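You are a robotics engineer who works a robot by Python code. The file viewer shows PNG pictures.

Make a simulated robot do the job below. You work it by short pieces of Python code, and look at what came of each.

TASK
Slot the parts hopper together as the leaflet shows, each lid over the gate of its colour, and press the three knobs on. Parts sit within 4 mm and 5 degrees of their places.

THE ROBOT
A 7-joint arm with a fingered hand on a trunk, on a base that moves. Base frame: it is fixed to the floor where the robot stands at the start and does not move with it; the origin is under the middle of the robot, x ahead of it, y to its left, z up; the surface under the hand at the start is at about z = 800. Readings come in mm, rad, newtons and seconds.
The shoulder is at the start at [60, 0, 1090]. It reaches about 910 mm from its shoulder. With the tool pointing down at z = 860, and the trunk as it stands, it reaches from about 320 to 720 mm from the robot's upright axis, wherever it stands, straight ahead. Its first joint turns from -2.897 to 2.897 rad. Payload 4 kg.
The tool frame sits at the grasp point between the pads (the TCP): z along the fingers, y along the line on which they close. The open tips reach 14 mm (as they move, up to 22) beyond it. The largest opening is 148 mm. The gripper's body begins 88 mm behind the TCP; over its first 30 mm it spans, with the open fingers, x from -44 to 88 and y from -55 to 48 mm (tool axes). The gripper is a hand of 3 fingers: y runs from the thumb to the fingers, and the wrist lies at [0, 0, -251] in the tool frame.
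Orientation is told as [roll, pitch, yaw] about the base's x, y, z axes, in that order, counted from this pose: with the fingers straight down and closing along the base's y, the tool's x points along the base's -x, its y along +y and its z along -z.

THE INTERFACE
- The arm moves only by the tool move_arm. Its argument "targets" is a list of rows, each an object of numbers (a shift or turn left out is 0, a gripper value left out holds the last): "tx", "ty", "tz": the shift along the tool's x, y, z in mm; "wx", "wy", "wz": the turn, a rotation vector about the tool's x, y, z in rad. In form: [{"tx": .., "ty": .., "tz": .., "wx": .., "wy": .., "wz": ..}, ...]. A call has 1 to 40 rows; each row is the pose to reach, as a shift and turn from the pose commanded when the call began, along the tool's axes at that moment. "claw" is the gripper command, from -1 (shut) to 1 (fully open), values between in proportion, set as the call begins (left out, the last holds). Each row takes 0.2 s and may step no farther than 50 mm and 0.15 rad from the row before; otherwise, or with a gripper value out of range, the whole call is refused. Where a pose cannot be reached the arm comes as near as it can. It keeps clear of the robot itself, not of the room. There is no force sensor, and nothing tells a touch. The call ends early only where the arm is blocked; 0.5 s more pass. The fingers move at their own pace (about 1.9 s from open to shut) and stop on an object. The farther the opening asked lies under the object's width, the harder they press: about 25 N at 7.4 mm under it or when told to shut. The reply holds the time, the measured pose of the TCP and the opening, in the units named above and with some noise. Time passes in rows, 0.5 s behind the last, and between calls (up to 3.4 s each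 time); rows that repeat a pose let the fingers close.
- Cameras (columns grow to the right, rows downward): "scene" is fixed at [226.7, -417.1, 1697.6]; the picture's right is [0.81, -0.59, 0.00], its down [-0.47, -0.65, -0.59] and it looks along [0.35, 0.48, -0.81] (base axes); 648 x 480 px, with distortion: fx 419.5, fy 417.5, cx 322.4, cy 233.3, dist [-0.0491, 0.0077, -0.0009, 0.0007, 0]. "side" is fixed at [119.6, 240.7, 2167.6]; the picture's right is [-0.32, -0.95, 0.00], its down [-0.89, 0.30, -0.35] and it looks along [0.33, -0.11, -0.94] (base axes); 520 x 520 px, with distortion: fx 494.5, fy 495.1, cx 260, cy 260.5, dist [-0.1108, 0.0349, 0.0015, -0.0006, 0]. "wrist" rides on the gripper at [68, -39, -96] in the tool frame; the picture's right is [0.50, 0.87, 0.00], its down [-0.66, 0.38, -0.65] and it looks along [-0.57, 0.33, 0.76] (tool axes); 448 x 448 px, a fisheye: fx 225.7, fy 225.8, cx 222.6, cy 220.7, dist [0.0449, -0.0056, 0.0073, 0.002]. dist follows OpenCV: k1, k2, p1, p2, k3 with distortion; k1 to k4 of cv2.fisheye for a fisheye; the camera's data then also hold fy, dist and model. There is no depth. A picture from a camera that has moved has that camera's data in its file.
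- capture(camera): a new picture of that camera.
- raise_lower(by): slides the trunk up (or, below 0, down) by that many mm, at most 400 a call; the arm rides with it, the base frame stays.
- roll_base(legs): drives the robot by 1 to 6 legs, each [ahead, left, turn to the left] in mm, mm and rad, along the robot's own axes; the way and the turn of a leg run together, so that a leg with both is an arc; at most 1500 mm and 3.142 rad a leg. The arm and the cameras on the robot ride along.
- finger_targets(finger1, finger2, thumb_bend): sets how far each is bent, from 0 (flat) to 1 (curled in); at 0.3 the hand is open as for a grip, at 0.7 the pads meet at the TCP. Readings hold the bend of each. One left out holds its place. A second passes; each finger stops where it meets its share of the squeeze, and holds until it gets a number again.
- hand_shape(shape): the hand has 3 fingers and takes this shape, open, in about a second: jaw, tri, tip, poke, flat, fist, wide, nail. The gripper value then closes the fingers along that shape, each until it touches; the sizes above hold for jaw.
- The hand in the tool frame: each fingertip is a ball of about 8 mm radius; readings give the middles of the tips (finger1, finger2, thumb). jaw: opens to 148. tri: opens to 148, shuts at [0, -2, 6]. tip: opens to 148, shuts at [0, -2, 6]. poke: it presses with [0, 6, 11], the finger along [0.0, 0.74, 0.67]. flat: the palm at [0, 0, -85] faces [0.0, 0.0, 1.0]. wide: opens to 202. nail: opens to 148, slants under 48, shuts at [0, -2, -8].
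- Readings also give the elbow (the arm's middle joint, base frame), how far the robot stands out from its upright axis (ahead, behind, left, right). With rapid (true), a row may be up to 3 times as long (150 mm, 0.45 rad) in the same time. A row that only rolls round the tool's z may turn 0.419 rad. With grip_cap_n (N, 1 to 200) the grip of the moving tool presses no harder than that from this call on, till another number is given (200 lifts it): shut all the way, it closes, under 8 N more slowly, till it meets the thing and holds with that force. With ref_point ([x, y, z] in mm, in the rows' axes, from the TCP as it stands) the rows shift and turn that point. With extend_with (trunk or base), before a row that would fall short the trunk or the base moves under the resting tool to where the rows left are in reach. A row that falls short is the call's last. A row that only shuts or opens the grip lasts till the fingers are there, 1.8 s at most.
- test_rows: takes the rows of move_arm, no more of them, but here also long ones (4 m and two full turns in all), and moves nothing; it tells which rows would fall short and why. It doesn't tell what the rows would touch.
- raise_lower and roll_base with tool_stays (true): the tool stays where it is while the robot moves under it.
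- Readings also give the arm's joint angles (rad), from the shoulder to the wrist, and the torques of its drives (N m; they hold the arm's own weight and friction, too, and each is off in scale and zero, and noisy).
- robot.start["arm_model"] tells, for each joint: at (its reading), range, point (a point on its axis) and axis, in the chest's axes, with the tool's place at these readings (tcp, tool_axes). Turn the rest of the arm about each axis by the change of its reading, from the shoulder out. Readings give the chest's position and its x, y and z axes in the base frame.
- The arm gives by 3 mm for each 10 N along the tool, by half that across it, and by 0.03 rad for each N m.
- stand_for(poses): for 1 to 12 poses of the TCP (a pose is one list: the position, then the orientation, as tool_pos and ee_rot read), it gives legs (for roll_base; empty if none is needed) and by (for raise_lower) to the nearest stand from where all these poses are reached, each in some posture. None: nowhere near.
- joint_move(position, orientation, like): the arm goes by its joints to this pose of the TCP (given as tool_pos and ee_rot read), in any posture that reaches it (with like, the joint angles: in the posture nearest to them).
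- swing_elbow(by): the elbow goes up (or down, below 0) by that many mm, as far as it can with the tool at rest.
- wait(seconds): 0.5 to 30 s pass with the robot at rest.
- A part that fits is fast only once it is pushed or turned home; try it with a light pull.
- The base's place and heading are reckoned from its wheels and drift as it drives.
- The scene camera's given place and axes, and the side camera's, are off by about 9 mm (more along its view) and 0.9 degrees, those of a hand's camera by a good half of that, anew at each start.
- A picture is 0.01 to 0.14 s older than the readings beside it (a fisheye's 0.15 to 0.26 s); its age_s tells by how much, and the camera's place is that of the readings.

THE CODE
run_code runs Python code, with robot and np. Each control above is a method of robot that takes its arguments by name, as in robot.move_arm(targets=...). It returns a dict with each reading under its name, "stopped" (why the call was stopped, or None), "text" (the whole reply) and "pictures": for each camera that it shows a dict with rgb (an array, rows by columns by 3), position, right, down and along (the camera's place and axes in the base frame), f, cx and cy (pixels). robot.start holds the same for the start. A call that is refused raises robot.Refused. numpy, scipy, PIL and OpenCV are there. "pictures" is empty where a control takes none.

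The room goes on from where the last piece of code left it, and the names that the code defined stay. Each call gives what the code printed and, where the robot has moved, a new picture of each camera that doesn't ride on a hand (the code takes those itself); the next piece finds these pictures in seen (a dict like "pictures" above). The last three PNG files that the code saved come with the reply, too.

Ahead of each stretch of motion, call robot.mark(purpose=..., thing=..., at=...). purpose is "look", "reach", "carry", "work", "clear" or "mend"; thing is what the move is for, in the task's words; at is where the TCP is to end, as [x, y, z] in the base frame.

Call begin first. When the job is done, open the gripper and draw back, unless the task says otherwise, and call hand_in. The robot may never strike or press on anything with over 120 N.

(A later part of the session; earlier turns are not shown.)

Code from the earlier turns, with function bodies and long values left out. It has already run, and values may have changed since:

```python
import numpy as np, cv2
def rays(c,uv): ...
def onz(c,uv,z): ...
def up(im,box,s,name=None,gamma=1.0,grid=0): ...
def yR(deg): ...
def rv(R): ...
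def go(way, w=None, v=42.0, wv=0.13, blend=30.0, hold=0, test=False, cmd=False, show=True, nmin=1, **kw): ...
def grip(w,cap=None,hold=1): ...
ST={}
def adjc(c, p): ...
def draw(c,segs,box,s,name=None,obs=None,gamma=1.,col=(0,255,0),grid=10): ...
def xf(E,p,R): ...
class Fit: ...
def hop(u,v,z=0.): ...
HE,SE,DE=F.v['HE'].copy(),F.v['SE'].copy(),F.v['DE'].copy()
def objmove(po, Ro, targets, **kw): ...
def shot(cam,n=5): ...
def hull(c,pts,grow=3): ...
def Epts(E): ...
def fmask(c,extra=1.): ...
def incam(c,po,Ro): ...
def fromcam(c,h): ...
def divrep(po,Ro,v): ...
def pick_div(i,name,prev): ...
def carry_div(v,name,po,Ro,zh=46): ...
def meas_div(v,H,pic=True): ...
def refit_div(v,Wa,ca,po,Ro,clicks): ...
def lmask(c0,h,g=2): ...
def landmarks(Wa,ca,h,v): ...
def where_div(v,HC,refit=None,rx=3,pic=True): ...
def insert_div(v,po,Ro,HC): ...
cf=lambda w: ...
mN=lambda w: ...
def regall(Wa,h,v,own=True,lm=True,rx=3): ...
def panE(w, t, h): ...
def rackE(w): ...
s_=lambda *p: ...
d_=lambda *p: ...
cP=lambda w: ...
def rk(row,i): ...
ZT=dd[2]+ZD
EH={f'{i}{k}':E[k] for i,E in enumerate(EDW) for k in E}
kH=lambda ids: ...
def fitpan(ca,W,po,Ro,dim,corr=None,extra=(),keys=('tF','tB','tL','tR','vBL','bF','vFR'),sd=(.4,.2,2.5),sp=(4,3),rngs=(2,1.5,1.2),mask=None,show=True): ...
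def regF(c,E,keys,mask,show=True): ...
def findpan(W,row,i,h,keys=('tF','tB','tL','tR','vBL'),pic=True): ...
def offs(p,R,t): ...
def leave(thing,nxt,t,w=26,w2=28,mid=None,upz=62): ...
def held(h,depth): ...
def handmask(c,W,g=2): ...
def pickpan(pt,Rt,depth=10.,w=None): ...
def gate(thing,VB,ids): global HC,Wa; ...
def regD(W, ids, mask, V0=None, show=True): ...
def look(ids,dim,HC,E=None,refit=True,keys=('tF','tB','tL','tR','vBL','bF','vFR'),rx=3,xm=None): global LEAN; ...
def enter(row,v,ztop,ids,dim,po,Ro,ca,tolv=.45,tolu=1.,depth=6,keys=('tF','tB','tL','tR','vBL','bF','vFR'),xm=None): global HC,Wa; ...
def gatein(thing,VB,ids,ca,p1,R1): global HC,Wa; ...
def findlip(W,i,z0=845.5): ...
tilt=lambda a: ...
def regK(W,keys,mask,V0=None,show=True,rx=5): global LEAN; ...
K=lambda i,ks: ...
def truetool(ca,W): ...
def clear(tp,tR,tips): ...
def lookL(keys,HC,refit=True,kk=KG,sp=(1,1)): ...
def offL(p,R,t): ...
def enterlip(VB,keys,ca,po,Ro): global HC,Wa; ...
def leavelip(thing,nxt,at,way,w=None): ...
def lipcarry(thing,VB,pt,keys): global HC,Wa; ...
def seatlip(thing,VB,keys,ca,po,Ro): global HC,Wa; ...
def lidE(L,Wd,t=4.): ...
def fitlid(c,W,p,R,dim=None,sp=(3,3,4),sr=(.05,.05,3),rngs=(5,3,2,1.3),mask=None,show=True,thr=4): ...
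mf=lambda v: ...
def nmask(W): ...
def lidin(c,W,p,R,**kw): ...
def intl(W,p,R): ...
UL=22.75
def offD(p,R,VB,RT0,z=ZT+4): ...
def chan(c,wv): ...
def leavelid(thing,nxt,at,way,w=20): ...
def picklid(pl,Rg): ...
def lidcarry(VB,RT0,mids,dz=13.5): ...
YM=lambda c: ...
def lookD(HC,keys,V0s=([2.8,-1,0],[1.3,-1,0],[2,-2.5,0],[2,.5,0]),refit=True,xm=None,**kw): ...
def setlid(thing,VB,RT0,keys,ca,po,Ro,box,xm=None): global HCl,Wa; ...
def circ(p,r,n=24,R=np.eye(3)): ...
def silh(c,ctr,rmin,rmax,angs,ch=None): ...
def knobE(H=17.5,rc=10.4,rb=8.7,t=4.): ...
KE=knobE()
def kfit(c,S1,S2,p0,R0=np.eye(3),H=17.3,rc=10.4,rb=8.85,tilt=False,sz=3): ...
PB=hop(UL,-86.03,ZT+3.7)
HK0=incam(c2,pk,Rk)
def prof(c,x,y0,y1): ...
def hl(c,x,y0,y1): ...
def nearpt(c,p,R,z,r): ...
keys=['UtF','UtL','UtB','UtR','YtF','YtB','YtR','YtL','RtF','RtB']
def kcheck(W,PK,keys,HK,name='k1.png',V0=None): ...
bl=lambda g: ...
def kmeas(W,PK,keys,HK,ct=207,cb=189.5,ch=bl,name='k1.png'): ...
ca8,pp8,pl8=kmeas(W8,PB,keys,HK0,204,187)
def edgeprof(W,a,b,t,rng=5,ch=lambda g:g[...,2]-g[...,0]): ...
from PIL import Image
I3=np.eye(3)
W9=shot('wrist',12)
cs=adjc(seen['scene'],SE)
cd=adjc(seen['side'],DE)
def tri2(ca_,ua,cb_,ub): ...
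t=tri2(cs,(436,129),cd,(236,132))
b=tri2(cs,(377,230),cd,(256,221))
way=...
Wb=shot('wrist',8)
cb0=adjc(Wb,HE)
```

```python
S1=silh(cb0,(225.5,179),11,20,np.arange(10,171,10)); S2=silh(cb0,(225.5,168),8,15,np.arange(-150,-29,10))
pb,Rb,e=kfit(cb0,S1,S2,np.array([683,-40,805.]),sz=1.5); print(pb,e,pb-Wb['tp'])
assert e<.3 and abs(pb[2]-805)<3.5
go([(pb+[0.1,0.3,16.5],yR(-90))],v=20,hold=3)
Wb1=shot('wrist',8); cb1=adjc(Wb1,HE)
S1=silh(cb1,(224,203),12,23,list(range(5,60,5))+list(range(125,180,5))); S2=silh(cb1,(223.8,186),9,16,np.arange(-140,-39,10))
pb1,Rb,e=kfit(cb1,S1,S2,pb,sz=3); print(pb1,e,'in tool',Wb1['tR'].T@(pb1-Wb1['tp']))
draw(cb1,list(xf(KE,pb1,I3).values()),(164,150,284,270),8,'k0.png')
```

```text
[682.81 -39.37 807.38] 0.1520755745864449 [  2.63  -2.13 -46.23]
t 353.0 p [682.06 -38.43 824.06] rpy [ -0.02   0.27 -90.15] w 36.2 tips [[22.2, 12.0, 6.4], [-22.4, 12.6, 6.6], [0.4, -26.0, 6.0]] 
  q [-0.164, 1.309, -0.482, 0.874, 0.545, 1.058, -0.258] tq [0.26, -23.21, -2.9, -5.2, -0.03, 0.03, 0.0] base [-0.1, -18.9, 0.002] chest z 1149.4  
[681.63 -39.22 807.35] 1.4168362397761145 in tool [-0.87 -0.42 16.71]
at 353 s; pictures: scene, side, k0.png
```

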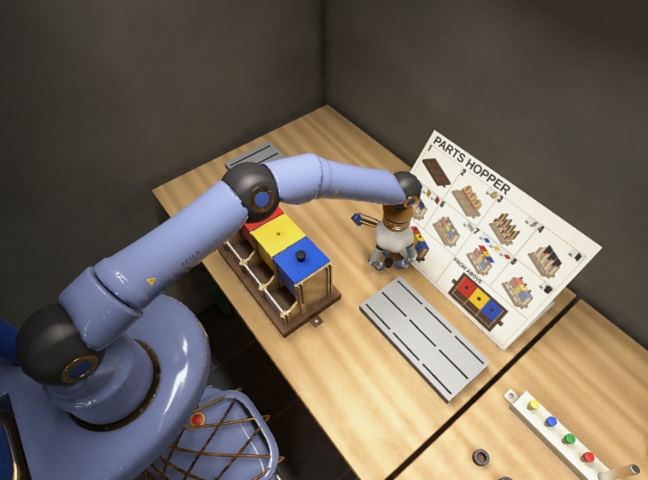

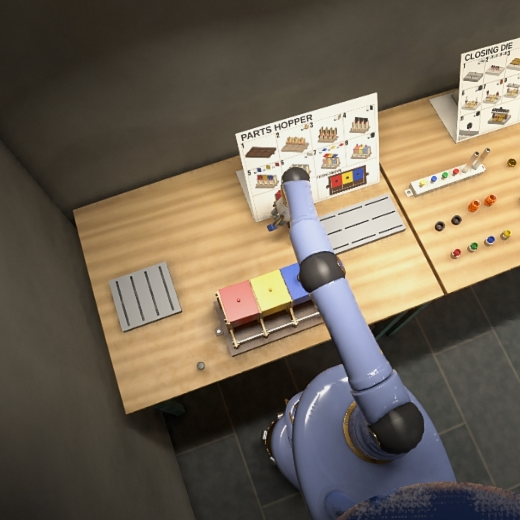

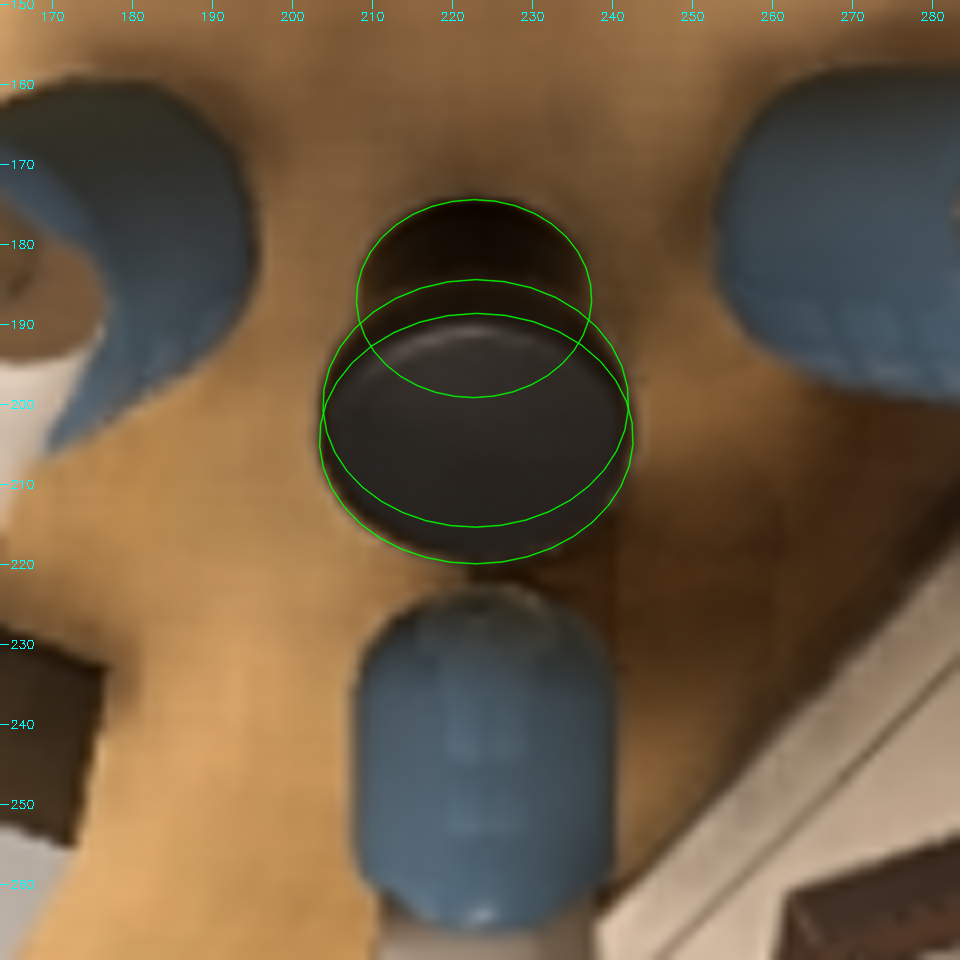

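```python
r=grip(8.,hold=2)
Wb2=shot('wrist',8); cb2=adjc(Wb2,HE)
S2=silh(cb2,(223.8,187),9,16,np.arange(-126,-53,9)); print('near edge',S2[3:6,1],'hl',hl(cb2,224.3,188,198))
up(Wb2['rgbf'].clip(0,255).astype(np.uint8),(194,166,254,226),12,'k2.png',0.6,5)
assert 18<ST['r']['grip_width']<24 and abs(S2[4,1]-174.5)<2.5
PY=hop(UL,0,ZT+3.7); corr=np.array([3.,-.6,.8])
robot.mark(purpose='carry',thing='second knob',at=[float(PY[0]),float(PY[1]),972.])
go([(np.array([680,-37,890.]),yR(-90)),(np.array([590,35,1010.]),yR(-86)),(np.r_[PY[:2],1003]-corr,yR(-80))],hold=3)
Wb3=shot('wrist',8); cb3=adjc(Wb3,HE)
draw(cb3,list(xf(KE,*fromcam(cb3,HK0)).values())+[EH[k] for k in EH if k[:2] in('Ut','Yt','Rt')]+circ(PY+[0,0,9.5],4),(100,40,356,296),4,'k0.png')
up(Wb3['rgbf'].clip(0,255).astype(np.uint8),(194,150,254,226),12,'k1.png',0.6,5)
```

```text
t 354.2 p [681.95 -38.47 824.19] rpy [ -0.01   0.25 -90.16] w 20.5 tips [[14.3, 7.3, 3.6], [-13.4, 8.5, 4.9], [0.2, -15.0, 5.0]] 
  q [-0.164, 1.309, -0.482, 0.874, 0.543, 1.058, -0.257] tq [0.23, -22.7, -2.99, -5.51, 0.01, 0.08, -0.05] base [-0.1, -18.9, 0.002] chest z 1149.4  
near edge [174.46 174.2  173.96] hl 192.05000000000092
t 357.1 p [ 466.34  102.01 1000.07] rpy [ -0.07  -0.26 -79.83] w 20.0 tips [[14.1, 7.5, 4.7], [-14.9, 7.2, 4.7], [0.2, -15.0, 5.0]] 
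  q [-0.747, 0.456, -0.557, 1.923, 0.305, 0.85, -0.148] tq [0.51, -12.71, -1.98, -5.86, 0.01, 0.15, -0.02] base [-0.1, -18.9, 0.002] chest z 1149.3
at 357 s; pictures: scene, side, k2.png, k0.png, k1.png
```

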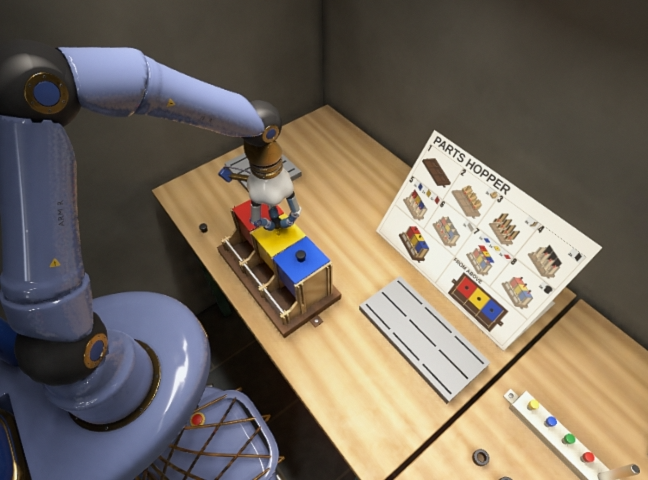

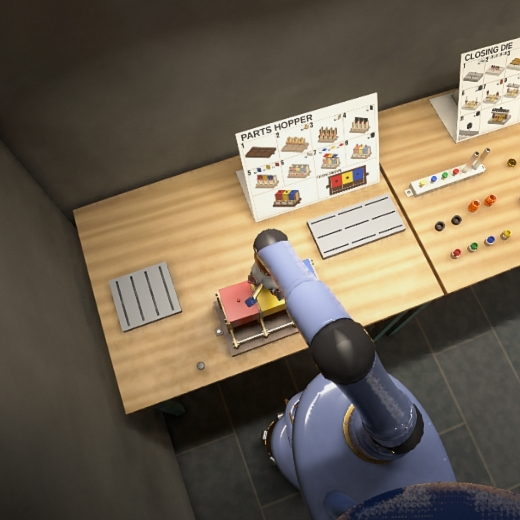

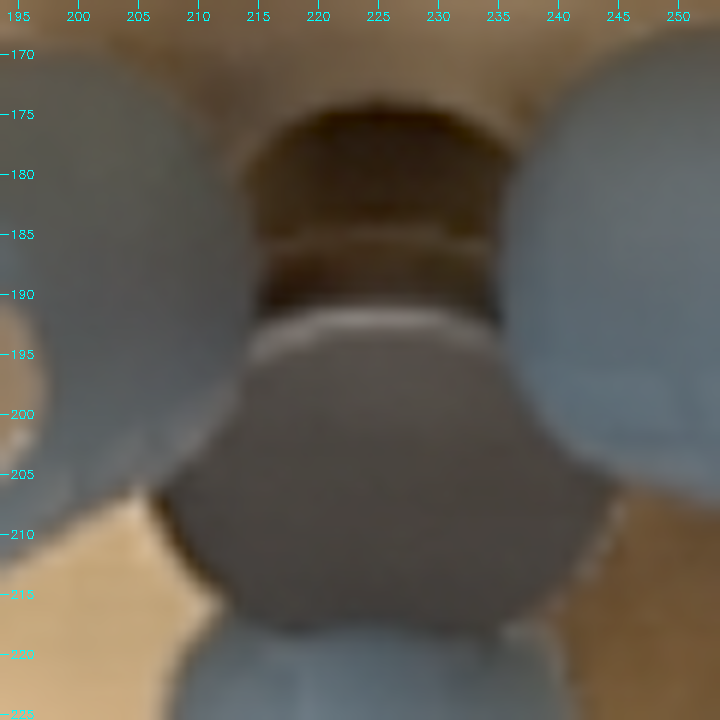

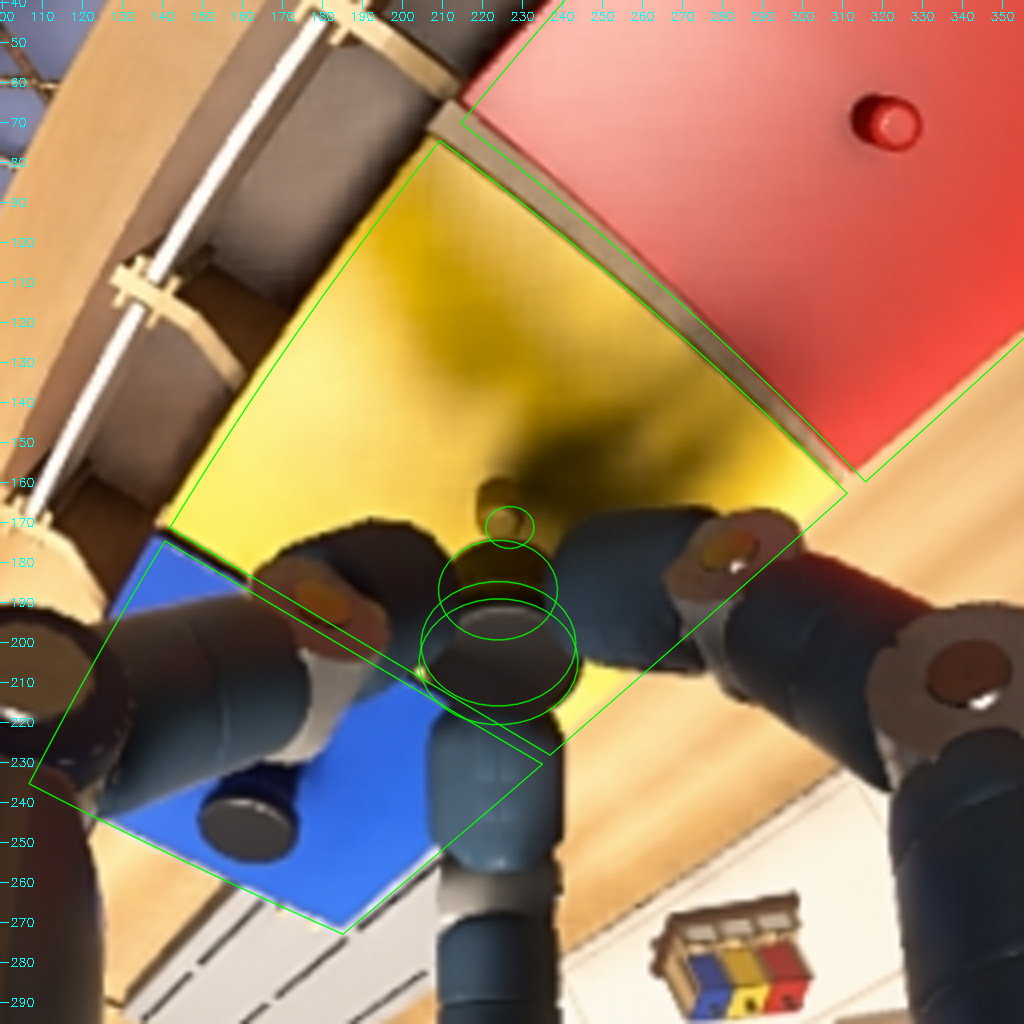

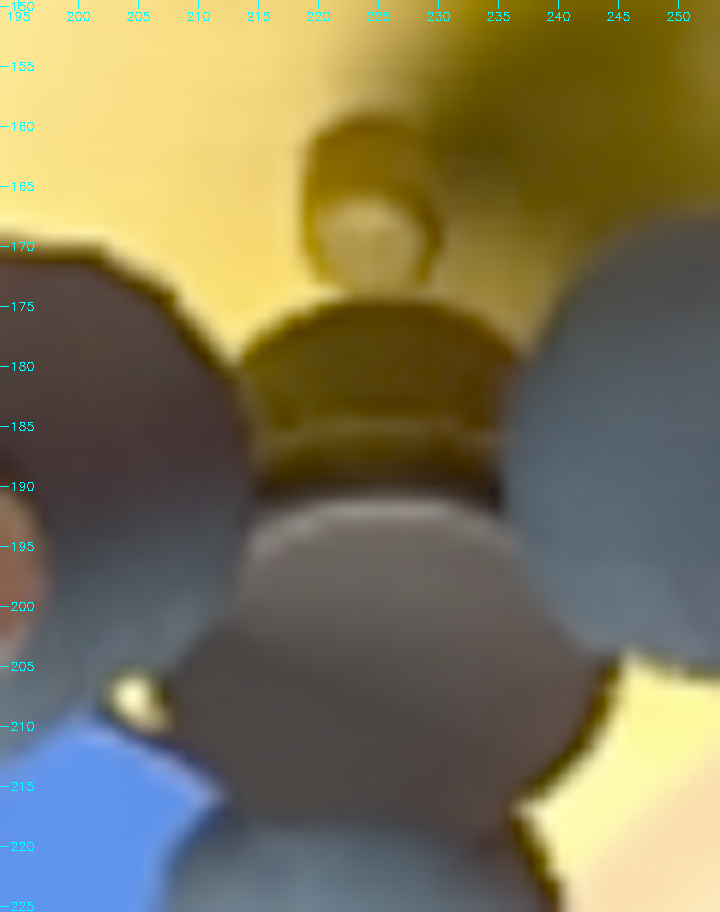

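```python
S1=silh(cb2,(225.3,204),14,23,list(range(15,40,5))+list(range(140,170,5))); S2=silh(cb2,(225.3,187),9,16,np.arange(-135,-44,9))
pk,Rk,e=kfit(cb2,S1,S2,pb1,tilt=True,sz=1.5); print(pk,np.degrees(rv(Rk)),e,'in tool',Wb2['tR'].T@(pk-Wb2['tp']))
# put the knob at the depth that the first knob showed when seated
def atdepth(c,W,pk,zt=17.4):
    ray=pk-c['position']; z0=(W['tR'].T@(pk-W['tp']))[2]; return pk+ray*(zt-z0)/(W['tR'].T@ray)[2]
pk=atdepth(cb2,Wb2,pk); print('in tool',Wb2['tR'].T@(pk-Wb2['tp'])); HK1=incam(cb2,pk,Rk)
m=fmask(Wb3,2)|hull(cb3,Epts(xf(KE,*fromcam(cb3,HK1))),3)|hull(cb3,Epts(xf(KE,PB,I3)),3)
keysY=['YtF','YtB','YtR','YtL','RtF','RtB','RtR','RtL','UtB','UtR','UtF']
cab,B=regK(Wb3,keysY,m); print(cab['position']-cb3['position'])
B.pic([0],(90,0,420,290),3,'k0.png')
draw(cab,list(xf(KE,*fromcam(cab,HK1)).values())+circ(PY+[0,0,9],3.8)+circ(PY,3.8),(194,146,254,226),12,'k1.png',gamma=.7)
draw(cab,list(xf(KE,PB,I3).values()),(135,215,195,265),14,'k2.png',gamma=.7)
```

```text
[682.51 -37.6  809.2 ] [-0.69 -3.2   0.  ] 0.18169830271508566 in tool [ 0.81  0.56 15.  ]
in tool [-0.51  1.39 17.4 ]
V [ 1.638  0.699 -0.198 -0.009 -0.003  0.002] +- [0.13  0.055 0.094 0.001 0.003 0.001]
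L [0. 0. 0. 0.] +- [0.3 0.3 0.3 0.3]
U [0. 0. 0. 0.] +- [0.25 0.25 0.25 0.25]
rms [(223, 0.33)]
[ 1.29  1.49 -0.83]
at 357 s; pictures: k0.png, k1.png, k2.png
```

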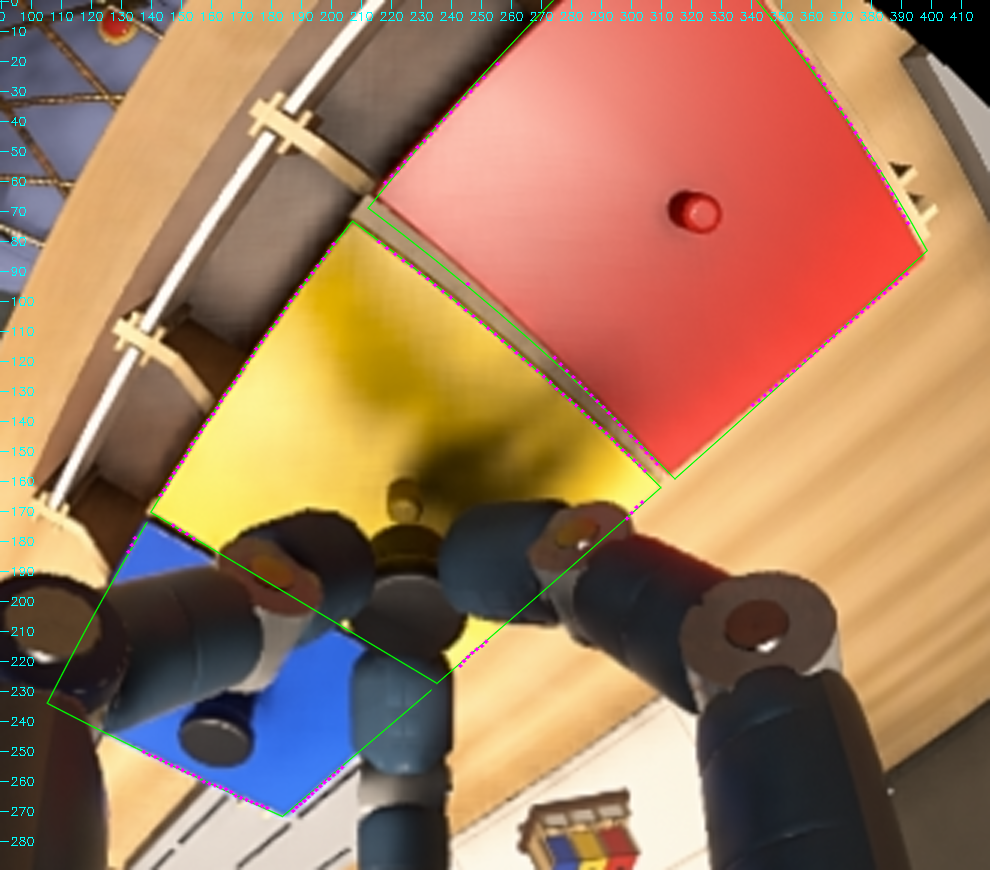

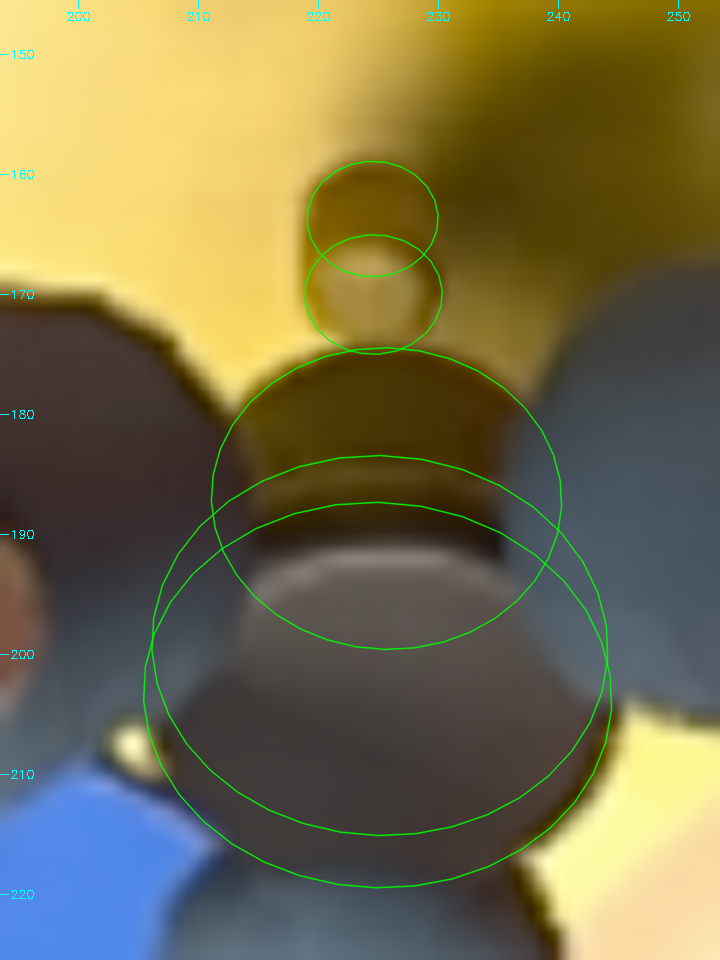

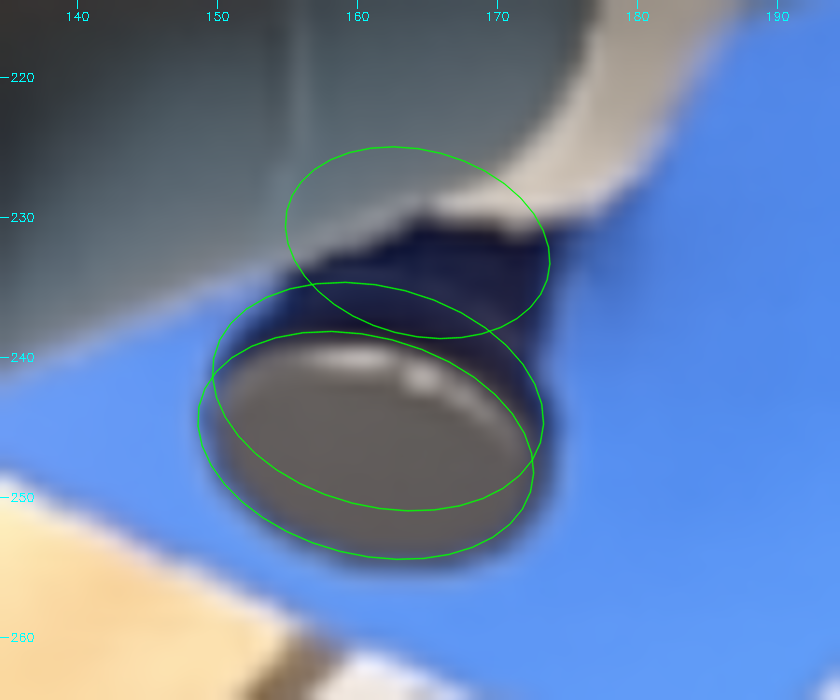

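```python
pk,Rk,e=kfit(cb2,S1,S2,pb1,tilt=False,sz=1.5); pk=atdepth(cb2,Wb2,pk); print('in tool',Wb2['tR'].T@(pk-Wb2['tp']),e); HK1=incam(cb2,pk,Rk)
pegY=onz(cab,(224.3,163.7),PY[2]).ravel(); print('peg',pegY-PY)
po,Ro=fromcam(cab,HK1); print('knob',po-pegY,np.degrees(rv(Ro)))
objmove(po,Ro,[(pegY+[0,0,12.5],Ro)],v=20,hold=3)
keysY=['YtF','YtB','YtR','YtL','UtB','UtR','UtF','RtB','RtF']
def kcheck(W,PK,keys,HK,extra=0,V0=None):
    c=adjc(W,HE); m=fmask(W,2)|hull(c,Epts(xf(KE,*fromcam(c,HK))),3)|extra
    ca,B=regK(W,keys,m,V0=V0,show=False)
    po,Ro=fromcam(ca,HK); print('cam corr',ca['position']-c['position'],'\nknob',po,'off',po-PK,np.degrees(rv(Ro)))
    B.pic([0],(90,0,420,290),3,'k0.png')
    draw(ca,list(xf(KE,po,Ro).values())+circ(PK,3.8),(194,156,254,226),12,'k1.png',gamma=.7)
    return ca,B,po,Ro
Wb4=shot('wrist',8); cab4,B4,po,Ro=kcheck(Wb4,pegY,keysY,HK1)
```

```text
in tool [-0.56  0.85 17.4 ] 0.25339186572133204
peg [-0.19 -0.05  0.  ]
knob [ 0.66 -0.45 28.45] [-1.03 -0.14 10.44]
t 358.0 p [464.98 102.52 983.28] rpy [ -0.21  -0.27 -79.76] w 20.0 tips [[14.1, 7.5, 4.7], [-14.9, 7.2, 4.7], [0.2, -15.0, 5.0]] 
  q [-0.733, 0.482, -0.538, 1.939, 0.326, 0.808, -0.164] tq [0.07, -13.95, -2.08, -5.25, 0.01, 0.1, 0.03] base [-0.1, -18.9, 0.002] chest z 1149.3  
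cam corr [2.07 1.23 0.19] 
knob [468.07 102.37 966.56] off [-0.23 -0.15 12.53] [-0.95  0.07 10.38]
at 358 s; pictures: scene, side, k0.png, k1.png
```

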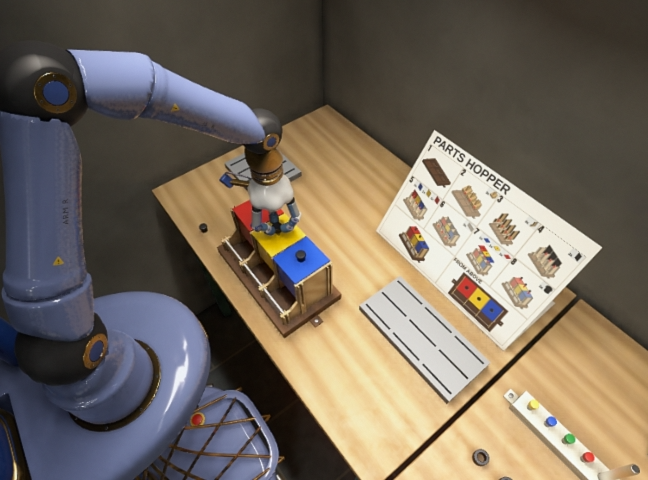

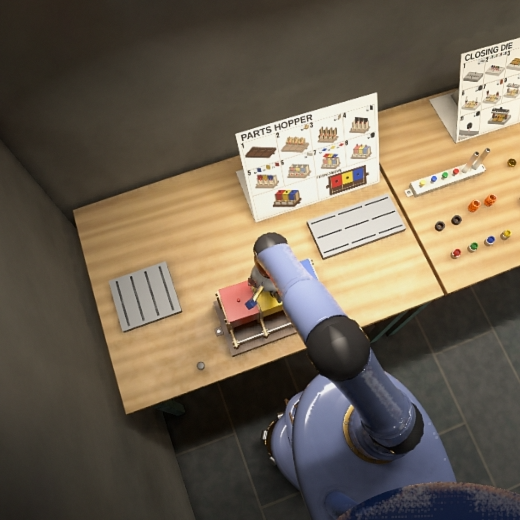

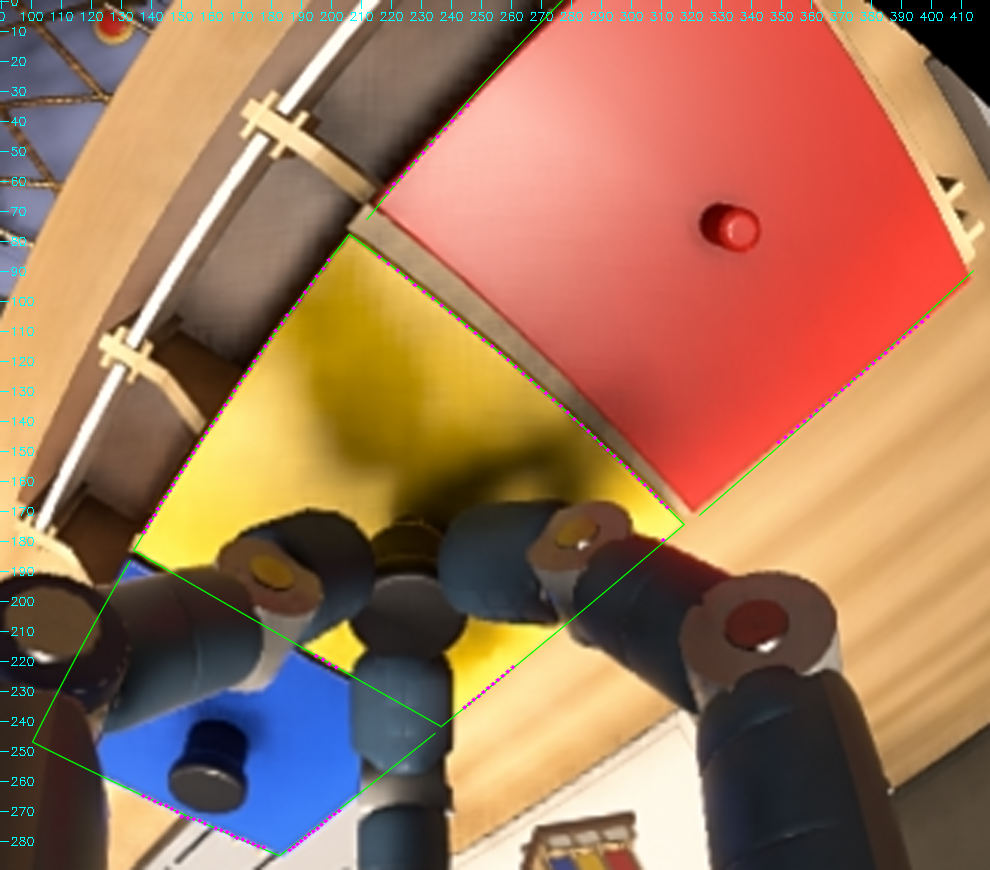

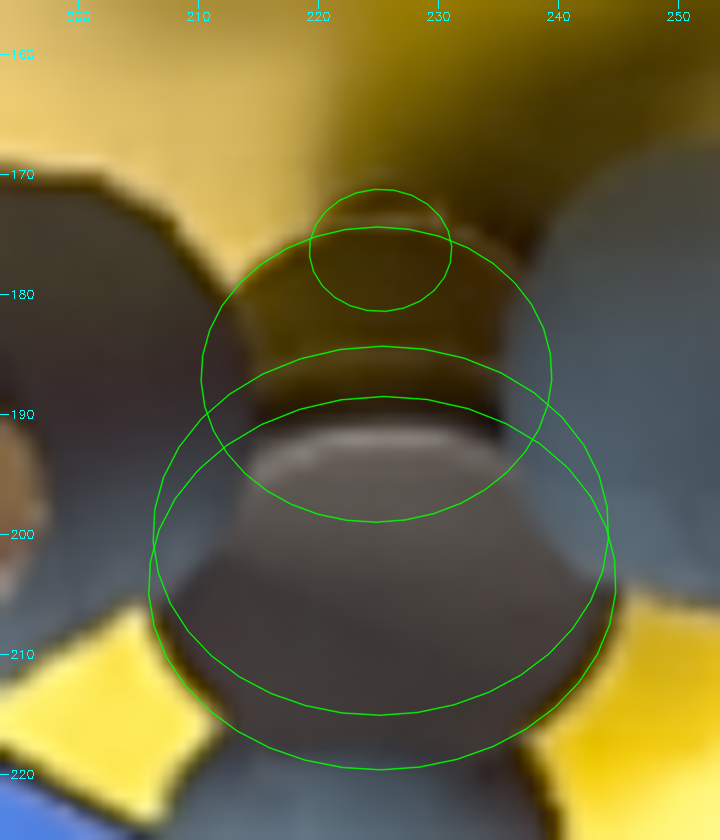

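```python
robot.mark(purpose='work',thing='second knob',at=[float(pegY[0]),float(pegY[1]),970.])
tq0=ST['r']['joint torques']
objmove(po,Ro,[(pegY+[0,0,1.5],Ro)],v=3,blend=0,hold=2)
Wb5=shot('wrist',8); cab5,B5,po5,Ro=kcheck(Wb5,pegY,keysY,HK1)
print('dtq',np.array(ST['r']['joint torques'])-tq0)
if (po5-pegY)[2]<5.5:
    objmove(po5,Ro,[(po5+[0,0,-13.5],Ro)],v=3,blend=0,hold=2)
    Wb6=shot('wrist',8); print('dtq',np.array(ST['r']['joint torques'])-tq0)
    rg=lambda g:g[...,0]+g[...,1]
    _=kmeas(Wb5,PY,keysY,HK1,204,187,rg); cab6,pp,pl=kmeas(Wb6,PY,keysY,HK1,207,189.5,rg)
```

```text
t 359.7 p [464.7  101.86 972.63] rpy [ -0.08  -0.32 -79.78] w 20.0 tips [[14.1, 7.5, 4.7], [-14.9, 7.2, 4.7], [0.2, -15.0, 5.0]] 
  q [-0.721, 0.504, -0.524, 1.946, 0.342, 0.782, -0.175] tq [-0.18, -13.55, -2.29, -4.97, 0.01, 0.06, 0.03] base [-0.1, -18.9, 0.002] chest z 1149.3  
cam corr [ 3.04  1.78 -0.27] 
knob [468.64 102.3  955.37] off [ 0.34 -0.22  1.34] [-0.97  0.02 10.39]
dtq [-0.25  0.4  -0.21  0.28  0.   -0.04  0.  ]
t 361.6 p [465.06 103.48 968.98] rpy [  0.12  -0.25 -79.73] w 22.7 tips [[12.9, 7.8, 3.1], [-14.0, 7.9, 3.9], [-0.1, -14.6, 3.5]] 
  q [-0.716, 0.513, -0.517, 1.948, 0.349, 0.766, -0.178] tq [-0.06, -3.24, -0.22, 1.27, 0.05, 0.0, 0.0] base [-0.1, -18.9, 0.002] chest z 1150.4  
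dtq [-0.13 10.71  1.86  6.52  0.04 -0.1  -0.03]
tool [467.71 102.93 972.76] lid [-0.33 -0.31  0.  ] knob-lid [-0.11  1.04  3.21] 0.17 concentric [0.45 0.4  1.91] near edge [174.46 174.4  174.36] hl 192.1
tool [467.46 102.97 968.81] lid [-0.34 -0.32 -0.02] knob-lid [-1.39  2.58  5.03] 1.16 concentric [0.51 0.46 0.87] near edge [176.76 176.7  176.76] hl 195.55
at 362 s; pictures: scene, side, k0.png, k1.png
```

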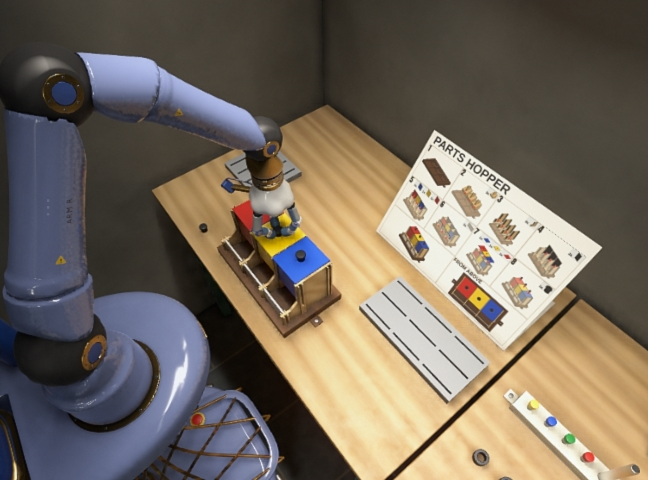

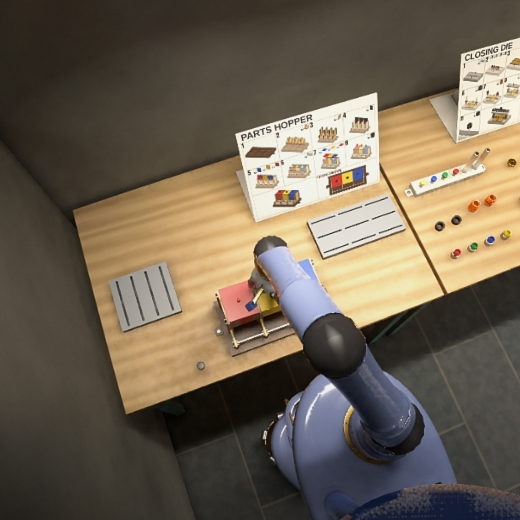

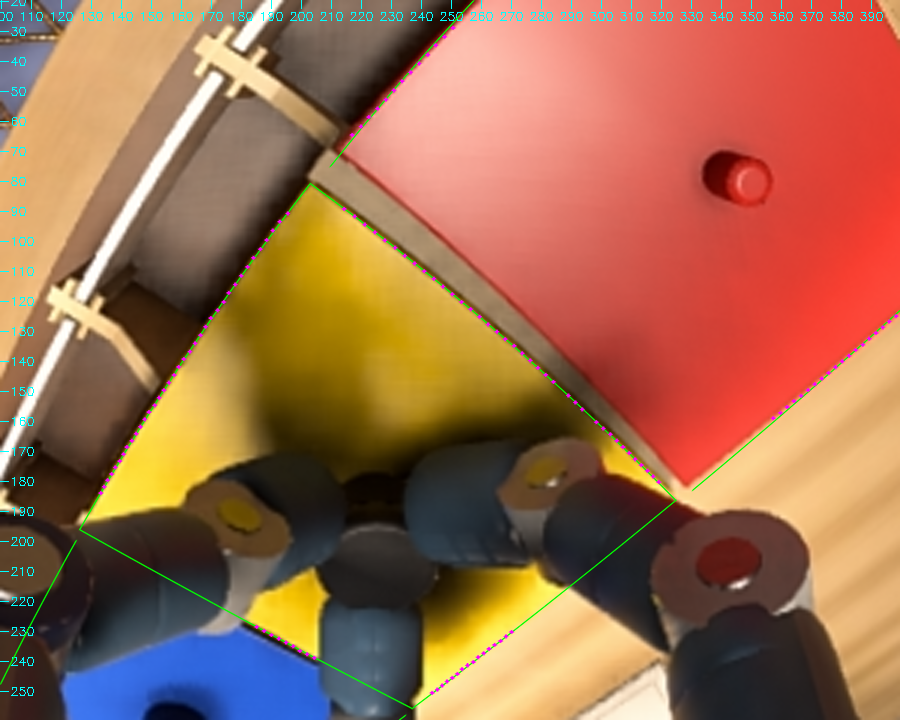

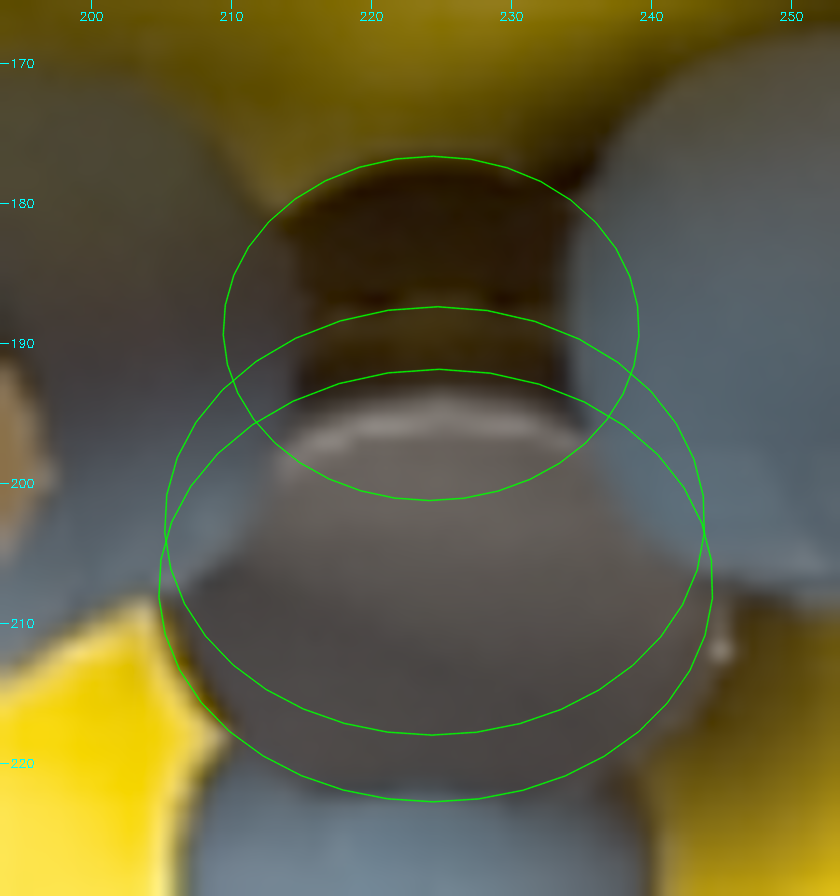

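```python
objmove(pp,I3,[(pp+[0,0,14.5],I3)],v=6,blend=0,hold=3)
Wb7=shot('wrist',10)
L={'yelF':((140,170),(160,141)),'yelL':((250,116),(275,138)),'yelB':((245,249),(268,231)),'redB':((350,163),(380,138)),'redR':((240,90),(265,113)),'blueB':((188,290),(203,277))}
for k,(a,b) in L.items():
    print(k,[edgeprof(W,a,b,0,rng=4,ch=(lambda g:g[...,2]-g[...,0]) if k[0]=='b' else (lambda g:g[...,1]) if k[0]=='r' else (lambda g:g[...,1]-g[...,2])) for W in(Wb5,Wb6,Wb7)])
ims=[cv2.resize(W['rgbf'][55:115,175:245].clip(0,255).astype(np.uint8),None,fx=7,fy=7,interpolation=cv2.INTER_CUBIC) for W in(Wb5,Wb7)]
ims2=[cv2.resize(W['rgbf'][160:220,105:175].clip(0,255).astype(np.uint8),None,fx=7,fy=7,interpolation=cv2.INTER_CUBIC) for W in(Wb5,Wb7)]
Image.fromarray(np.vstack([np.hstack(ims),np.hstack(ims2)])).save('k0.png')
```

```text
t 363.3 p [465.28 102.14 974.19] rpy [ -0.14  -0.32 -79.89] w 21.1 tips [[14.0, 6.1, 4.2], [-14.7, 8.2, 4.1], [-0.2, -15.6, 3.6]] 
  q [-0.719, 0.503, -0.52, 1.946, 0.339, 0.784, -0.171] tq [0.4, -13.74, -1.97, -5.39, 0.0, 0.02, 0.0] base [-0.1, -18.9, 0.002] chest z 1149.8  
yelF [-0.55, -0.15, 0.1]
yelL [-1.15, 0.1, -0.9]
yelB [-3.0, 0.45, -2.05]
redB [-2.45, 1.65, -2.55]
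redR [0.25, 2.7, 1.7]
blueB [0.25, 2.95, 0.1]
at 363 s; pictures: scene, side, k0.png
```

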